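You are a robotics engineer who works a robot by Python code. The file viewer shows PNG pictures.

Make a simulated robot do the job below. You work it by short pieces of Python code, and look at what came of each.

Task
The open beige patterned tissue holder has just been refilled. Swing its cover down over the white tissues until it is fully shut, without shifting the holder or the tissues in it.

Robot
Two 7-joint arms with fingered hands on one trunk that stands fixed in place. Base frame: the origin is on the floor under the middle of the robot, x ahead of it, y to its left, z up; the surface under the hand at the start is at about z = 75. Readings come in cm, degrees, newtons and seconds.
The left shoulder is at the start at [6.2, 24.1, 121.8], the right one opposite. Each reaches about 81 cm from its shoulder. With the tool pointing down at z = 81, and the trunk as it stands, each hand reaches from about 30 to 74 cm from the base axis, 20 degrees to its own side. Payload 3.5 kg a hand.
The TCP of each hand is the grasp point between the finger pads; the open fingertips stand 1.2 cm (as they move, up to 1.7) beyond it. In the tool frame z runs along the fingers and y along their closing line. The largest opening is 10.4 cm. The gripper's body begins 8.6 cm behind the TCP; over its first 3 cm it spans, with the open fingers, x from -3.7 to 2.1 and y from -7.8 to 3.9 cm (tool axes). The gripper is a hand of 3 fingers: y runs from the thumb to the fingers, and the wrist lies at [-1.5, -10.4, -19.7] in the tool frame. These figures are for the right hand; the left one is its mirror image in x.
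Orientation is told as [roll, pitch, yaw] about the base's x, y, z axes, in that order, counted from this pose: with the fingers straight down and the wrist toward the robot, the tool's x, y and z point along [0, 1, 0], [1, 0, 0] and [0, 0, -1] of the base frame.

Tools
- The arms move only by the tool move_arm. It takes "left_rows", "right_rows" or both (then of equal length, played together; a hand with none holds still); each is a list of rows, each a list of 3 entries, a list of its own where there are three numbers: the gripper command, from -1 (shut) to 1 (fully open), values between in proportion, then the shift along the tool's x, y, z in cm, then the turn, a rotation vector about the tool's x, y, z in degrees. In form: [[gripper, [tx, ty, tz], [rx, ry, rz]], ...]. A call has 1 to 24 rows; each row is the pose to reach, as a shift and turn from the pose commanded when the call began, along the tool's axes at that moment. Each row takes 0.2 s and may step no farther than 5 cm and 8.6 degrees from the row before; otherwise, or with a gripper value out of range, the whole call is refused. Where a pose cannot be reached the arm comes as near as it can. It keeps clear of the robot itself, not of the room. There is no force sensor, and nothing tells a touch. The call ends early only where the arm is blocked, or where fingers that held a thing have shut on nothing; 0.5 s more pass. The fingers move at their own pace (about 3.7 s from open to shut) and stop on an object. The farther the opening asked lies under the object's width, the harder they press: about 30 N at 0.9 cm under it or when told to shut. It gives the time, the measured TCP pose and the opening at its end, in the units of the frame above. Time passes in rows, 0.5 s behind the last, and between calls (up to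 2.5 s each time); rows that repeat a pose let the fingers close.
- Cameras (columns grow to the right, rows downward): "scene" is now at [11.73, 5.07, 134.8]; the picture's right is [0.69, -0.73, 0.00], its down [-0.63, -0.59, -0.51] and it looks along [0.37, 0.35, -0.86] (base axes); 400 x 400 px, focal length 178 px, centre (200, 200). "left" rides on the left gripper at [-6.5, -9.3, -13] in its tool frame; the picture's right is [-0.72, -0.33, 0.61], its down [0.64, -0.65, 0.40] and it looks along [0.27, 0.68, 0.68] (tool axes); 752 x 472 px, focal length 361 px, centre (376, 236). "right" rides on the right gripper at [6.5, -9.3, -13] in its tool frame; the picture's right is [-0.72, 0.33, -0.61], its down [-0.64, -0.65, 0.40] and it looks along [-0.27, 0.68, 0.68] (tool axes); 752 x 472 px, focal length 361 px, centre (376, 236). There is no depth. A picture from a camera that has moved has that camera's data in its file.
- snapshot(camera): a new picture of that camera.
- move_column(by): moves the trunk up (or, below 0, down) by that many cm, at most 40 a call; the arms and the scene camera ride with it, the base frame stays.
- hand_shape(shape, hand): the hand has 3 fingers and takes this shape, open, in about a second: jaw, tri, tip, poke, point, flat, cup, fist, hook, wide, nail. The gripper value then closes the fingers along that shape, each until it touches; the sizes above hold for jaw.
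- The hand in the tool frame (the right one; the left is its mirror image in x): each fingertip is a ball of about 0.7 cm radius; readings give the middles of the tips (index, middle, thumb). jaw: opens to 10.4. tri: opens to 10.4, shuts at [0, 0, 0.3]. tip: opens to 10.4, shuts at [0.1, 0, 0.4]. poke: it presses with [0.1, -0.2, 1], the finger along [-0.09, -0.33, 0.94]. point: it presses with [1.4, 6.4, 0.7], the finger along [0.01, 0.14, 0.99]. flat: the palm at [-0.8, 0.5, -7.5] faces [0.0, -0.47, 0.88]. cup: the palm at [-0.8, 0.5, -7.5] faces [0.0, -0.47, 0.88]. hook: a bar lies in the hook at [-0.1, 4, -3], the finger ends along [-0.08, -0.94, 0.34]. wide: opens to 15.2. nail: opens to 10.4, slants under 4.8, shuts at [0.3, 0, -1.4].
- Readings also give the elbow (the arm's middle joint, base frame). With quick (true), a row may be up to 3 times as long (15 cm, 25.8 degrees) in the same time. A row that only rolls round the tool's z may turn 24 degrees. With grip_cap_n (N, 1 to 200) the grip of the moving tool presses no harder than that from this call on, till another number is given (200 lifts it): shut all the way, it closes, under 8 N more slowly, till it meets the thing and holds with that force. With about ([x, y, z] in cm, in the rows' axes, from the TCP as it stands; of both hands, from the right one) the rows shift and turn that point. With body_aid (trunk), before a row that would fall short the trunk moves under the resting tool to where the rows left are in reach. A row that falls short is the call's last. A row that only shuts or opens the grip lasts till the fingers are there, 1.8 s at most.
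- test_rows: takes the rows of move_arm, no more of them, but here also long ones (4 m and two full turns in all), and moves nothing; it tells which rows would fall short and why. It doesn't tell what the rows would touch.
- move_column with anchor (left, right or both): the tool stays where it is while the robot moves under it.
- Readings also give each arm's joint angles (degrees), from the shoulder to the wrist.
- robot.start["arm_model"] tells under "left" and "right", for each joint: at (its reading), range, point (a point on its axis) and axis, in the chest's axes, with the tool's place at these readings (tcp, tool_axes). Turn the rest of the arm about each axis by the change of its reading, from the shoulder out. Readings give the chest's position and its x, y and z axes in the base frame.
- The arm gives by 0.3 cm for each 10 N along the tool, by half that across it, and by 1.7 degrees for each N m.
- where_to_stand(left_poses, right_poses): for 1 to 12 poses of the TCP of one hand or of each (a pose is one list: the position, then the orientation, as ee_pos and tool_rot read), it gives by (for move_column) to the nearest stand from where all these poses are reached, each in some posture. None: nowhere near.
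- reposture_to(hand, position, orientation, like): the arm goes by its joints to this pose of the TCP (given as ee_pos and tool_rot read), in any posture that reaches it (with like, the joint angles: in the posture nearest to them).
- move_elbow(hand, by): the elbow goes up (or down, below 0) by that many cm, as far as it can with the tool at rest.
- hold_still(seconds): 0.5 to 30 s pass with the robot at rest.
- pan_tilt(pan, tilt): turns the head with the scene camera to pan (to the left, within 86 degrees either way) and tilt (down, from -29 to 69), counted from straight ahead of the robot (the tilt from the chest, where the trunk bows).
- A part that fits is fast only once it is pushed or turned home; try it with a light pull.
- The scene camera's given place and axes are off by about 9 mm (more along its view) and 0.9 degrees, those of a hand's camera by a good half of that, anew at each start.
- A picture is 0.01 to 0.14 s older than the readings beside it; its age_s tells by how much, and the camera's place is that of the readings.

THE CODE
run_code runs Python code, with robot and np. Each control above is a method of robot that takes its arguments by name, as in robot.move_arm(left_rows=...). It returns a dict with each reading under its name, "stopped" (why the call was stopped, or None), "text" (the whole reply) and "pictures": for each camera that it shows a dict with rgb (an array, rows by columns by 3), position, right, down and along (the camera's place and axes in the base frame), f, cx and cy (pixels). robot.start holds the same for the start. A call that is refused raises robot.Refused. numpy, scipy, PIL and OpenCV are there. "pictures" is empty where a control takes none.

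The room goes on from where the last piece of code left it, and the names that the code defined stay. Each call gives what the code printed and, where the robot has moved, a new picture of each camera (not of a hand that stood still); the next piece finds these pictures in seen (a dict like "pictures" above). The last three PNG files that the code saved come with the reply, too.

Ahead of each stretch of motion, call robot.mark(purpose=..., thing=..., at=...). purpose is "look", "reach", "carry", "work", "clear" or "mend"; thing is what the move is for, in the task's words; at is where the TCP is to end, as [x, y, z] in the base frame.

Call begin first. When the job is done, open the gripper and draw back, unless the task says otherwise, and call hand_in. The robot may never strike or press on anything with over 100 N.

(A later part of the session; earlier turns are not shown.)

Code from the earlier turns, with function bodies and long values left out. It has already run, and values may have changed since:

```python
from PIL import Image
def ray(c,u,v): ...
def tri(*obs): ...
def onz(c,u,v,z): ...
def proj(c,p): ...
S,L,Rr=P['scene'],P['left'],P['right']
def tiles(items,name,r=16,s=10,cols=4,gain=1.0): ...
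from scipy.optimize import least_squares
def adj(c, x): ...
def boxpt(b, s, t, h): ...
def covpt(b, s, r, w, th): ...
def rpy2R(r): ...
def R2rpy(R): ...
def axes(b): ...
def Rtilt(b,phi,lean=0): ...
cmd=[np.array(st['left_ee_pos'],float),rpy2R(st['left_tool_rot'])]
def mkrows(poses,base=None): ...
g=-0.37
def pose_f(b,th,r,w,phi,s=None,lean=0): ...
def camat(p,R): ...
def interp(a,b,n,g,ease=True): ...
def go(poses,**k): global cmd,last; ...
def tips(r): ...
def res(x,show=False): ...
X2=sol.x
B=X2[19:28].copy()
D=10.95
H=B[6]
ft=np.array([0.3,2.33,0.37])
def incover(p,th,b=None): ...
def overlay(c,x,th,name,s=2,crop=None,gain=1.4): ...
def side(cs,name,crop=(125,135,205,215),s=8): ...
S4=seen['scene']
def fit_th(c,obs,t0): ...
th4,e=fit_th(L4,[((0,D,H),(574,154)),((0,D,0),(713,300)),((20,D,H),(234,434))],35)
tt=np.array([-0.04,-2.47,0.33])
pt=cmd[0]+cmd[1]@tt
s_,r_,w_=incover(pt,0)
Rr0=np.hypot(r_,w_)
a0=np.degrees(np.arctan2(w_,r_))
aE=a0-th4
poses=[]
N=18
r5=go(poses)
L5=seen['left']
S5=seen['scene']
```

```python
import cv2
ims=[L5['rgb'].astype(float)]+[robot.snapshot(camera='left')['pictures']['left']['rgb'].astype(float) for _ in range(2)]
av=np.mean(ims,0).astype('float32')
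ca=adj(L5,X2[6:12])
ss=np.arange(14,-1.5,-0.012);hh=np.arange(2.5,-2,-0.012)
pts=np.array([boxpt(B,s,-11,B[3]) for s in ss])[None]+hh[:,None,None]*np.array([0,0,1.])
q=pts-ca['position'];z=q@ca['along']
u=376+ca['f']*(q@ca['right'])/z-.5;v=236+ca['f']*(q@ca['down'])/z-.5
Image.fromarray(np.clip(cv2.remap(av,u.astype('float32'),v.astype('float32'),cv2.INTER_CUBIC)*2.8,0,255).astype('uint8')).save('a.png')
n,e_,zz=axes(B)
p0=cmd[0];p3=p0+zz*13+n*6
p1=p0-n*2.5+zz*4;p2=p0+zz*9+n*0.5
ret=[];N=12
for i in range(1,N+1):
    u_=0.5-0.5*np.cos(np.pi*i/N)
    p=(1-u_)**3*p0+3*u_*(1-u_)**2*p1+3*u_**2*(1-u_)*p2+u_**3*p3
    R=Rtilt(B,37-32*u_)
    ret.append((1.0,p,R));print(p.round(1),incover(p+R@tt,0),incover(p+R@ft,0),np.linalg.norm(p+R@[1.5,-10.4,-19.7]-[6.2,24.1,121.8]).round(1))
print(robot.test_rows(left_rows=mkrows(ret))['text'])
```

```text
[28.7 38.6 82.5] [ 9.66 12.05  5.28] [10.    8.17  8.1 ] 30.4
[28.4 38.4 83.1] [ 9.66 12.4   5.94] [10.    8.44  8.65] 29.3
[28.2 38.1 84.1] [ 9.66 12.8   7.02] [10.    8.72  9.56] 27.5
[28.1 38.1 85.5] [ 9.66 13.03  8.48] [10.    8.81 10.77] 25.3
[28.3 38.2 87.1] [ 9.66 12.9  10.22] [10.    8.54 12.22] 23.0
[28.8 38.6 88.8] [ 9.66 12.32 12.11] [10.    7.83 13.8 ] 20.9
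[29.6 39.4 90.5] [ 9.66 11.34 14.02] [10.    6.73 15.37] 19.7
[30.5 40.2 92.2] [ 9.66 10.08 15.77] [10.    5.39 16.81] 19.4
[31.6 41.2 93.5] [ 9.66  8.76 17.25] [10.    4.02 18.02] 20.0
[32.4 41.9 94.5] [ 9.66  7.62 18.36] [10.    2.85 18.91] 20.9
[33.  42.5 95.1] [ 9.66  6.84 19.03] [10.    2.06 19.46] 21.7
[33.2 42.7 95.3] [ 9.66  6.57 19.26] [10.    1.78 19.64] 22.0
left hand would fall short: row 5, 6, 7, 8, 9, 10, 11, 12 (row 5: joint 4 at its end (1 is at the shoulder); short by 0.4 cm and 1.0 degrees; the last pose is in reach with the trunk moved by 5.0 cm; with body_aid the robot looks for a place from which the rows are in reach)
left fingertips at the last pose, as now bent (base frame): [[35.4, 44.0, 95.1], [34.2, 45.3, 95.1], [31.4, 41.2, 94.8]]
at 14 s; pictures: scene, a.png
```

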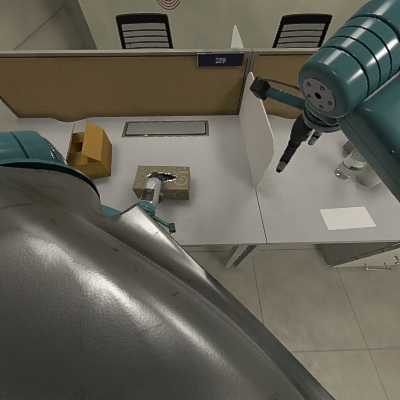

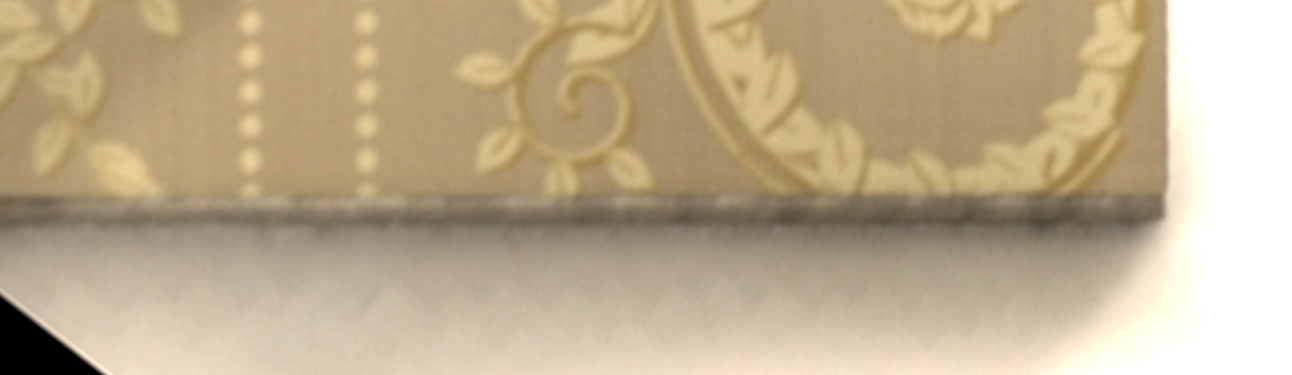

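```python
t0=cmd[0]+cmd[1]@tt
t1=t0-n*1.5+zz*5;t2=t0+zz*7+n*2;t3=t0+zz*15+n*10
ret=[];N=14
for i in range(1,N+1):
    u_=0.4*i/N+0.6*(0.5-0.5*np.cos(np.pi*i/N))
    pt=(1-u_)**3*t0+3*u_*(1-u_)**2*t1+3*u_**2*(1-u_)*t2+u_**3*t3
    phi=37-42*(1-(1-u_)**2)
    R=Rtilt(B,phi);p=pt-R@tt
    to=tt+[0,-min(3.5,0.28*i),0]
    ret.append((1.0,p,R));print(p.round(1),round(phi,1),incover(p+R@tt,0),incover(p+R@to,0),incover(p+R@ft,0),np.linalg.norm(p+R@[1.5,-10.4,-19.7]-[6.2,24.1,121.8]).round(1))
print(robot.test_rows(left_rows=mkrows(ret))['text'])
```

```text
[28.7 38.6 82.7] 34.0 [ 9.66 12.05  5.59] [ 9.66 12.29  5.43] [10.    8.05  8.24] 29.5
[28.7 38.6 83.3] 30.0 [ 9.66 12.19  6.3 ] [ 9.66 12.67  6.02] [10.    8.01  8.66] 27.8
[28.7 38.6 84. ] 25.3 [ 9.66 12.25  7.15] [ 9.66 13.01  6.79] [10.    7.89  9.16] 26.1
[28.9 38.8 84.8] 20.1 [ 9.66 12.16  8.11] [ 9.66 13.22  7.72] [10.    7.64  9.72] 24.5
[29.2 39.  85.6] 14.8 [ 9.66 11.87  9.14] [ 9.66 13.22  8.78] [10.    7.22 10.33] 23.3
[29.7 39.5 86.5] 9.9 [ 9.66 11.31 10.25] [ 9.66 12.96  9.96] [10.    6.57 11.03] 22.8
[30.3 40.  87.5] 5.5 [ 9.66 10.47 11.43] [ 9.66 12.42 11.24] [10.    5.69 11.85] 22.8
[31.2 40.8 88.6] 1.9 [ 9.66  9.38 12.7 ] [ 9.66 11.62 12.62] [10.    4.58 12.81] 23.4
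[32.1 41.7 89.8] -0.9 [ 9.66  8.08 14.04] [ 9.66 10.6  14.08] [10.    3.28 13.92] 24.4
[33.2 42.6 91.1] -2.8 [ 9.66  6.66 15.43] [ 9.66  9.46 15.57] [10.    1.87 15.15] 25.5
[34.3 43.6 92.5] -4.0 [ 9.66  5.23 16.81] [ 9.66  8.3  17.03] [10.    0.44 16.43] 26.6
[35.3 44.5 93.7] -4.7 [ 9.66  3.89 18.1 ] [ 9.66  7.24 18.38] [10.   -0.89 17.67] 27.7
[36.1 45.2 94.8] -4.9 [ 9.66  2.76 19.21] [ 9.66  6.25 19.52] [10.   -2.02 18.76] 28.6
[36.7 45.8 95.7] -5.0 [ 9.66  1.91 20.06] [ 9.66  5.4  20.36] [10.   -2.87 19.6 ] 29.3
left hand would fall short: row 6, 7, 8, 9, 10 (row 6: joint 4 at its end (1 is at the shoulder); short by 1.2 cm and 5.0 degrees; another posture of the arm reaches the last pose; with body_aid the robot looks for a place from which the rows are in reach)
left fingertips at the last pose, as now bent (base frame): [[38.8, 47.1, 95.0], [37.7, 48.3, 95.0], [34.9, 44.3, 95.6]]
at 14 s; pictures: scene
```

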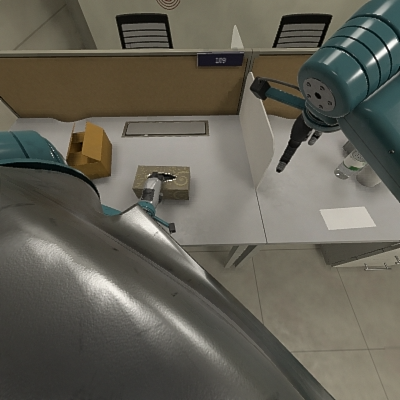

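```python
t1=t0-n*1.2+zz*5.5+e_*1.5;t2=t0+zz*6+n*5+e_*4;t3=t0+zz*15+n*11+e_*5
ret=[];N=14
for i in range(1,N+1):
    u_=0.4*i/N+0.6*(0.5-0.5*np.cos(np.pi*i/N))
    pt=(1-u_)**3*t0+3*u_*(1-u_)**2*t1+3*u_**2*(1-u_)*t2+u_**3*t3
    phi=37-37*u_
    R=Rtilt(B,phi);p=pt-R@tt
    to=tt+[0,-min(3.5,0.28*i),0]
    ret.append((1.0,p,R));print(p.round(1),round(phi,1),incover(p+R@tt,0),incover(p+R@to,0),incover(p+R@ft,0),np.linalg.norm(p+R@[1.5,-10.4,-19.7]-[6.2,24.1,121.8]).round(1))
print(robot.test_rows(left_rows=mkrows(ret))['text'])
```

```text
[28.6 38.7 82.8] 35.7 [ 9.83 12.01  5.63] [ 9.83 12.24  5.47] [10.17  8.09  8.4 ] 29.8
[28.4 38.9 83.5] 33.8 [10.07 12.06  6.39] [10.07 12.53  6.07] [10.41  8.05  9.02] 28.6
[28.3 39.3 84.3] 31.4 [10.4  11.97  7.26] [10.4  12.69  6.82] [10.74  7.86  9.72] 27.2
[28.4 39.8 85.2] 28.6 [10.81 11.67  8.19] [10.81 12.65  7.65] [11.15  7.44 10.45] 25.8
[28.5 40.6 86. ] 25.4 [11.28 11.1   9.16] [11.28 12.36  8.56] [11.62  6.75 11.19] 24.5
[28.9 41.6 86.9] 22.0 [11.81 10.24 10.17] [11.81 11.79  9.54] [12.15  5.77 11.94] 23.6
[29.4 42.8 87.8] 18.5 [12.35  9.11 11.24] [12.35 10.97 10.62] [12.69  4.55 12.73] 23.1
[30.1 44.1 88.9] 15.0 [12.87  7.79 12.41] [12.87  9.95 11.83] [13.21  3.14 13.61] 23.1
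[30.9 45.5 90. ] 11.6 [13.36  6.37 13.69] [13.36  8.83 13.19] [13.7   1.65 14.62] 23.6
[31.7 46.8 91.3] 8.4 [13.78  4.94 15.08] [13.78  7.71 14.67] [14.12  0.19 15.74] 24.5
[32.5 47.9 92.6] 5.6 [14.11  3.62 16.51] [14.11  6.68 16.21] [14.45 -1.16 16.94] 25.6
[33.2 48.9 93.9] 3.2 [14.37  2.47 17.9 ] [14.37  5.83 17.71] [14.71 -2.32 18.12] 26.7
[33.7 49.7 95. ] 1.3 [14.55  1.56 19.12] [14.55  5.06 19.03] [14.89 -3.24 19.19] 27.8
[34.1 50.2 95.9] 0.0 [14.66  0.91 20.06] [14.66  4.41 20.06] [15.   -3.89 20.02] 28.6
left hand would fall short: row 7, 8, 9 (row 7: joint 4 at its end (1 is at the shoulder); short by 0.9 cm and 2.0 degrees; another posture of the arm reaches the last pose; with body_aid the robot looks for a place from which the rows are in reach)
left fingertips at the last pose, as now bent (base frame): [[36.3, 51.5, 95.5], [35.1, 52.8, 95.5], [32.3, 48.7, 95.6]]
at 14 s; pictures: scene
```

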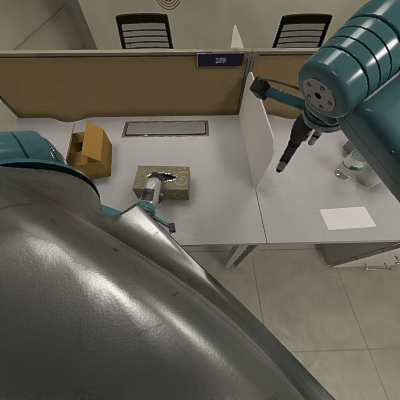

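```python
t1=t0-n*1.5+zz*5.5+e_*2;t2=t0+zz*5.5+n*8+e_*6;t3=t0+zz*16+n*13+e_*7
ret=[];N=14;clr=[]
def dist(q):return np.hypot(max(0,q[1]-D),max(0,q[2]-H))
for i in range(1,N+1):
    u_=0.4*i/N+0.6*(0.5-0.5*np.cos(np.pi*i/N))
    pt=(1-u_)**3*t0+3*u_*(1-u_)**2*t1+3*u_**2*(1-u_)*t2+u_**3*t3
    R=Rtilt(B,37-37*u_);p=pt-R@tt
    to=tt+[0,-min(3.5,0.28*i),0]
    ret.append((1.0,p,R));clr.append(min(dist(incover(p+R@k,0)) for k in(tt,to,ft)))
print(np.round(clr,2))
txt=robot.test_rows(left_rows=mkrows(ret))['text'];print(txt)
if 'every row is in reach' in txt and min(clr)>1.0:
    robot.mark(purpose='clear',thing='cover of the tissue holder',at=ret[-1][1].round(1).tolist())
    r6=go(ret)
```

```text
[ 1.08  1.11  1.01  1.35  1.85  2.59  3.69  4.96  6.42  8.06  9.79 11.49
 13.01 14.15]
every row is in reach
left fingertips at the last pose, as now bent (base frame): [[36.4, 54.3, 96.5], [35.3, 55.6, 96.5], [32.4, 51.6, 96.6]]
stopped None cmd [34.3  53.   96.89] [ 0.   0.  41.8]
left_ee_pos [34.2, 53.21, 97.15]
left_tool_rot [0.0, -0.3, 41.8]
left_width 9.68
left_fingertips [[-0.63, 5.79, 0.38], [1.05, 5.86, 0.38], [0.03, -5.9, 0.07]]
left_joint angles [-4.5, 135.8, -41.4, 128.2, 23.9, -27.5, 135.1]
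left_elbow [12.56, 46.69, 141.37]
chest position [4.23, 0.1, 122.16]
at 18 s; pictures: scene, left
```

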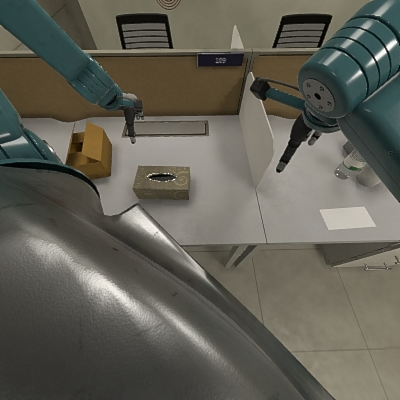

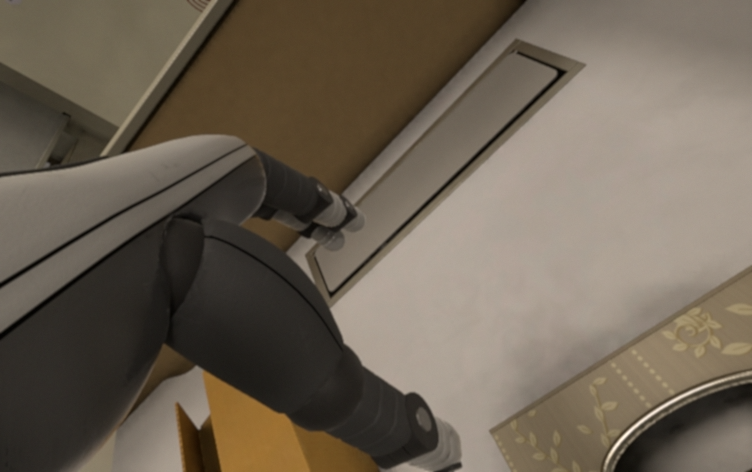

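```python
S6=seen['scene']
side([S,S6],'a.png',crop=(55,110,205,215),s=5)
overlay(S6,X2[:6],0,'b.png',s=12,crop=(120,150,205,215))
overlay(seen['left'],X2[6:12],0,'c.png')
```

```text
at 18 s; pictures: a.png, b.png, c.png
```

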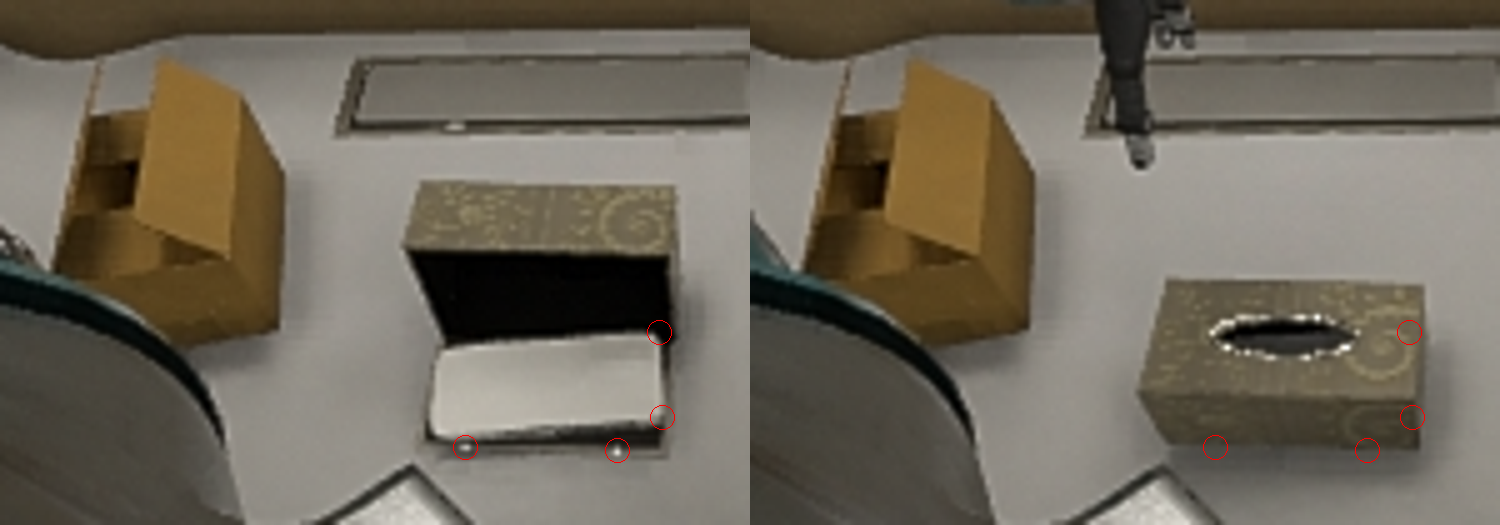

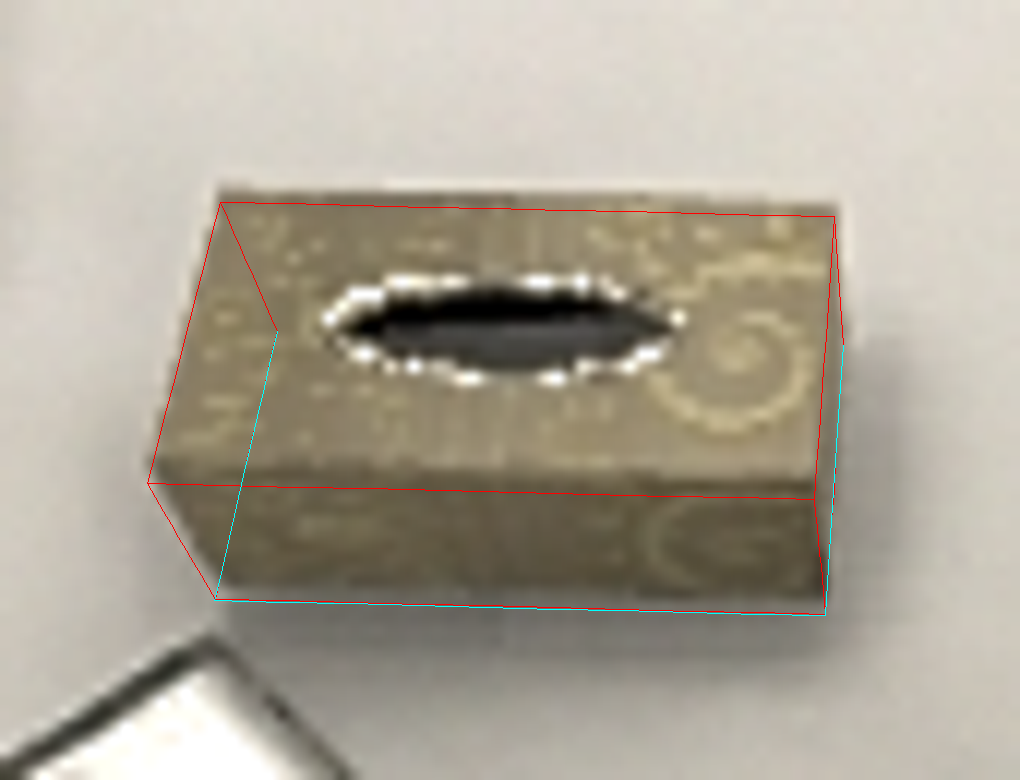

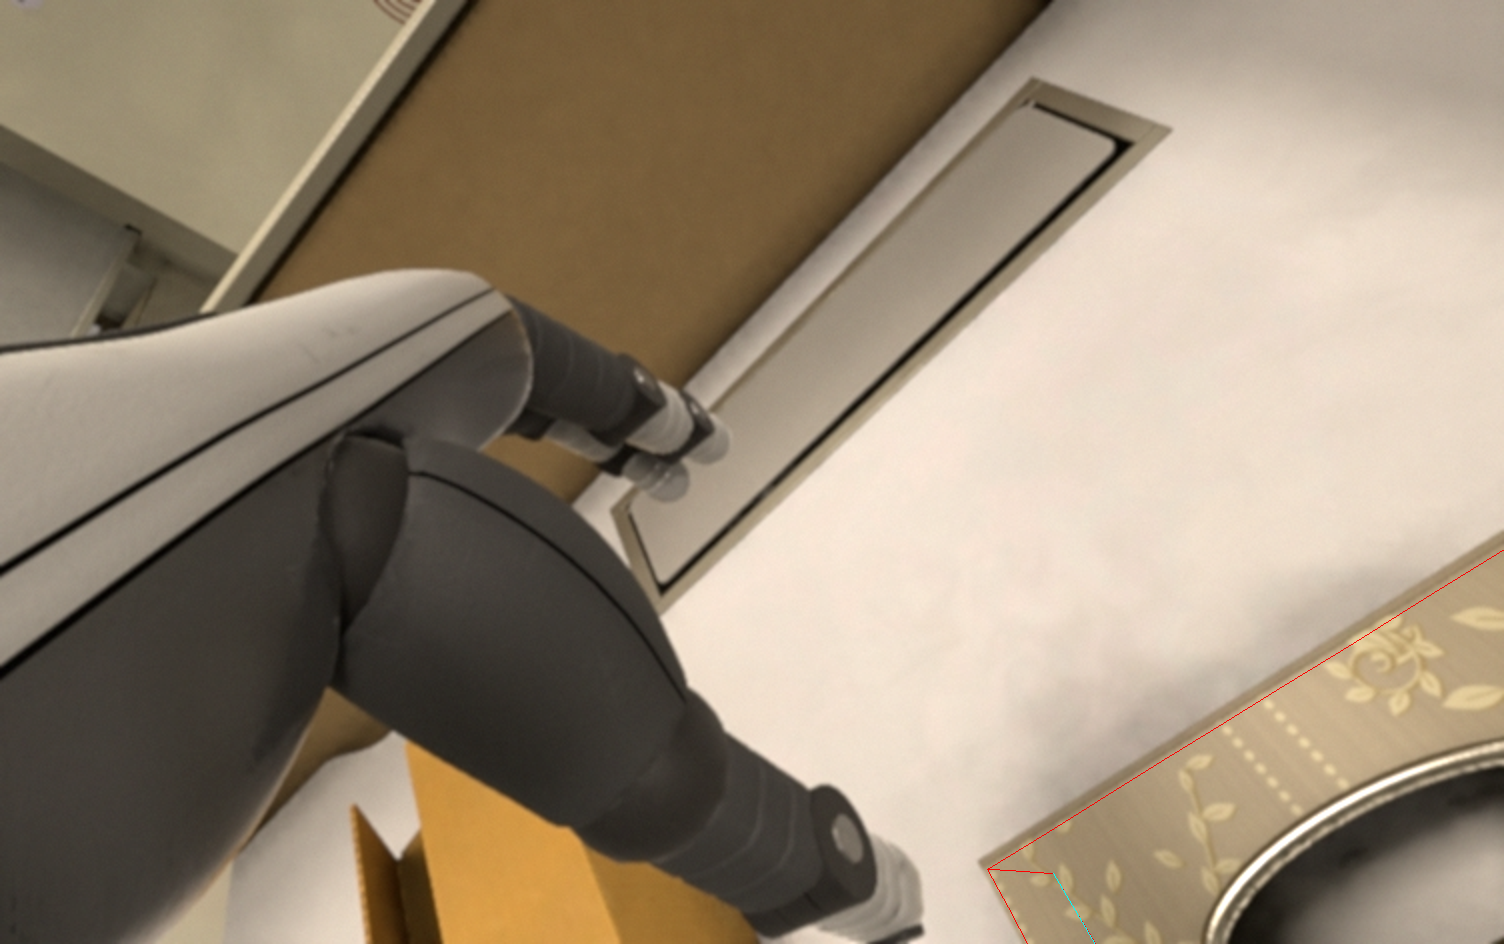

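```python
side([S4,S5,S6],'a.png',crop=(160,160,200,210),s=12)
for nm,c in [('start',S),('33deg',S4),('shut',S5),('clear',S6)]:
    print(nm,c['rgb'][196:205,181:186].mean((1,2)).round())
Sb=adj(S6,X2[:6])
print(onz(adj(S,X2[:6]),188.7,201.5,75.3),onz(Sb,188.7,200.1,75.3))
def f(x):
    b=B.copy();b[:2]+=x[0]*n[:2]+x[1]*e_[:2];b[2]+=x[2]
    o=[]
    for c,obs,sg in[(adj(L5,X2[6:12]),[((0,D,H),(571,149)),((0,D,0),(681.5,281.5)),((20,D,H),(233,431)),((0,0,H),(503,139))],2),
                 (adj(seen['left'],X2[6:12]),[((20,0,H),(489,431))],2),
                 (Sb,[((0,0,H),(189.8,167)),((20,0,H),(138.3,165.6)),((20,D,H),(132.2,188.8)),((0,D,0),(188.7,199.8))],.6)]:
        for k,uv in obs:o+=list((proj(c,covpt(b,*k,x[3]))-uv)/sg)
    return o
s=least_squares(f,[0,0,0,0]);print('back, left, yaw, cover angle',s.x.round(2),np.round(s.fun,1))
```

```text
start [ 22.  26.  23.  53. 105.  98. 123. 124. 126.]
33deg [ 17.  20.  18.  38.  79.  84. 108. 123. 126.]
shut [51. 46. 47. 53. 69. 73. 82. 86. 86.]
clear [58. 52. 53. 60. 79. 81. 86. 89. 89.]
[34.55 30.89 75.3 ] [35.03 31.36 75.3 ]
back, left, yaw, cover angle [ 0.03 -0.02 -0.22  0.56] [-0.6  0.6 -0.8 -0.3  1.5 -1.9 -0.4  1.6  1.9  0.4 -0.3  1.4  0.4  1.5
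  0.1  1.5  0.1  2. ]
at 18 s; pictures: a.png
```

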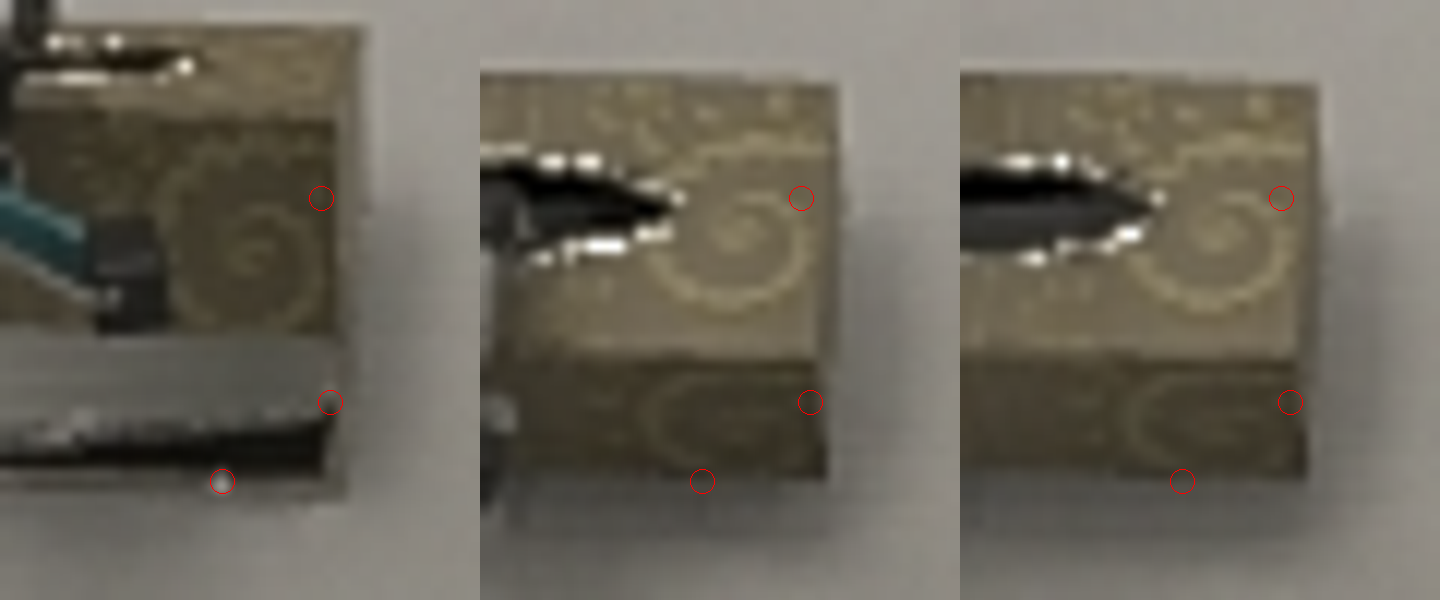

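Request:
hand_in()

```text
Handed in.
```

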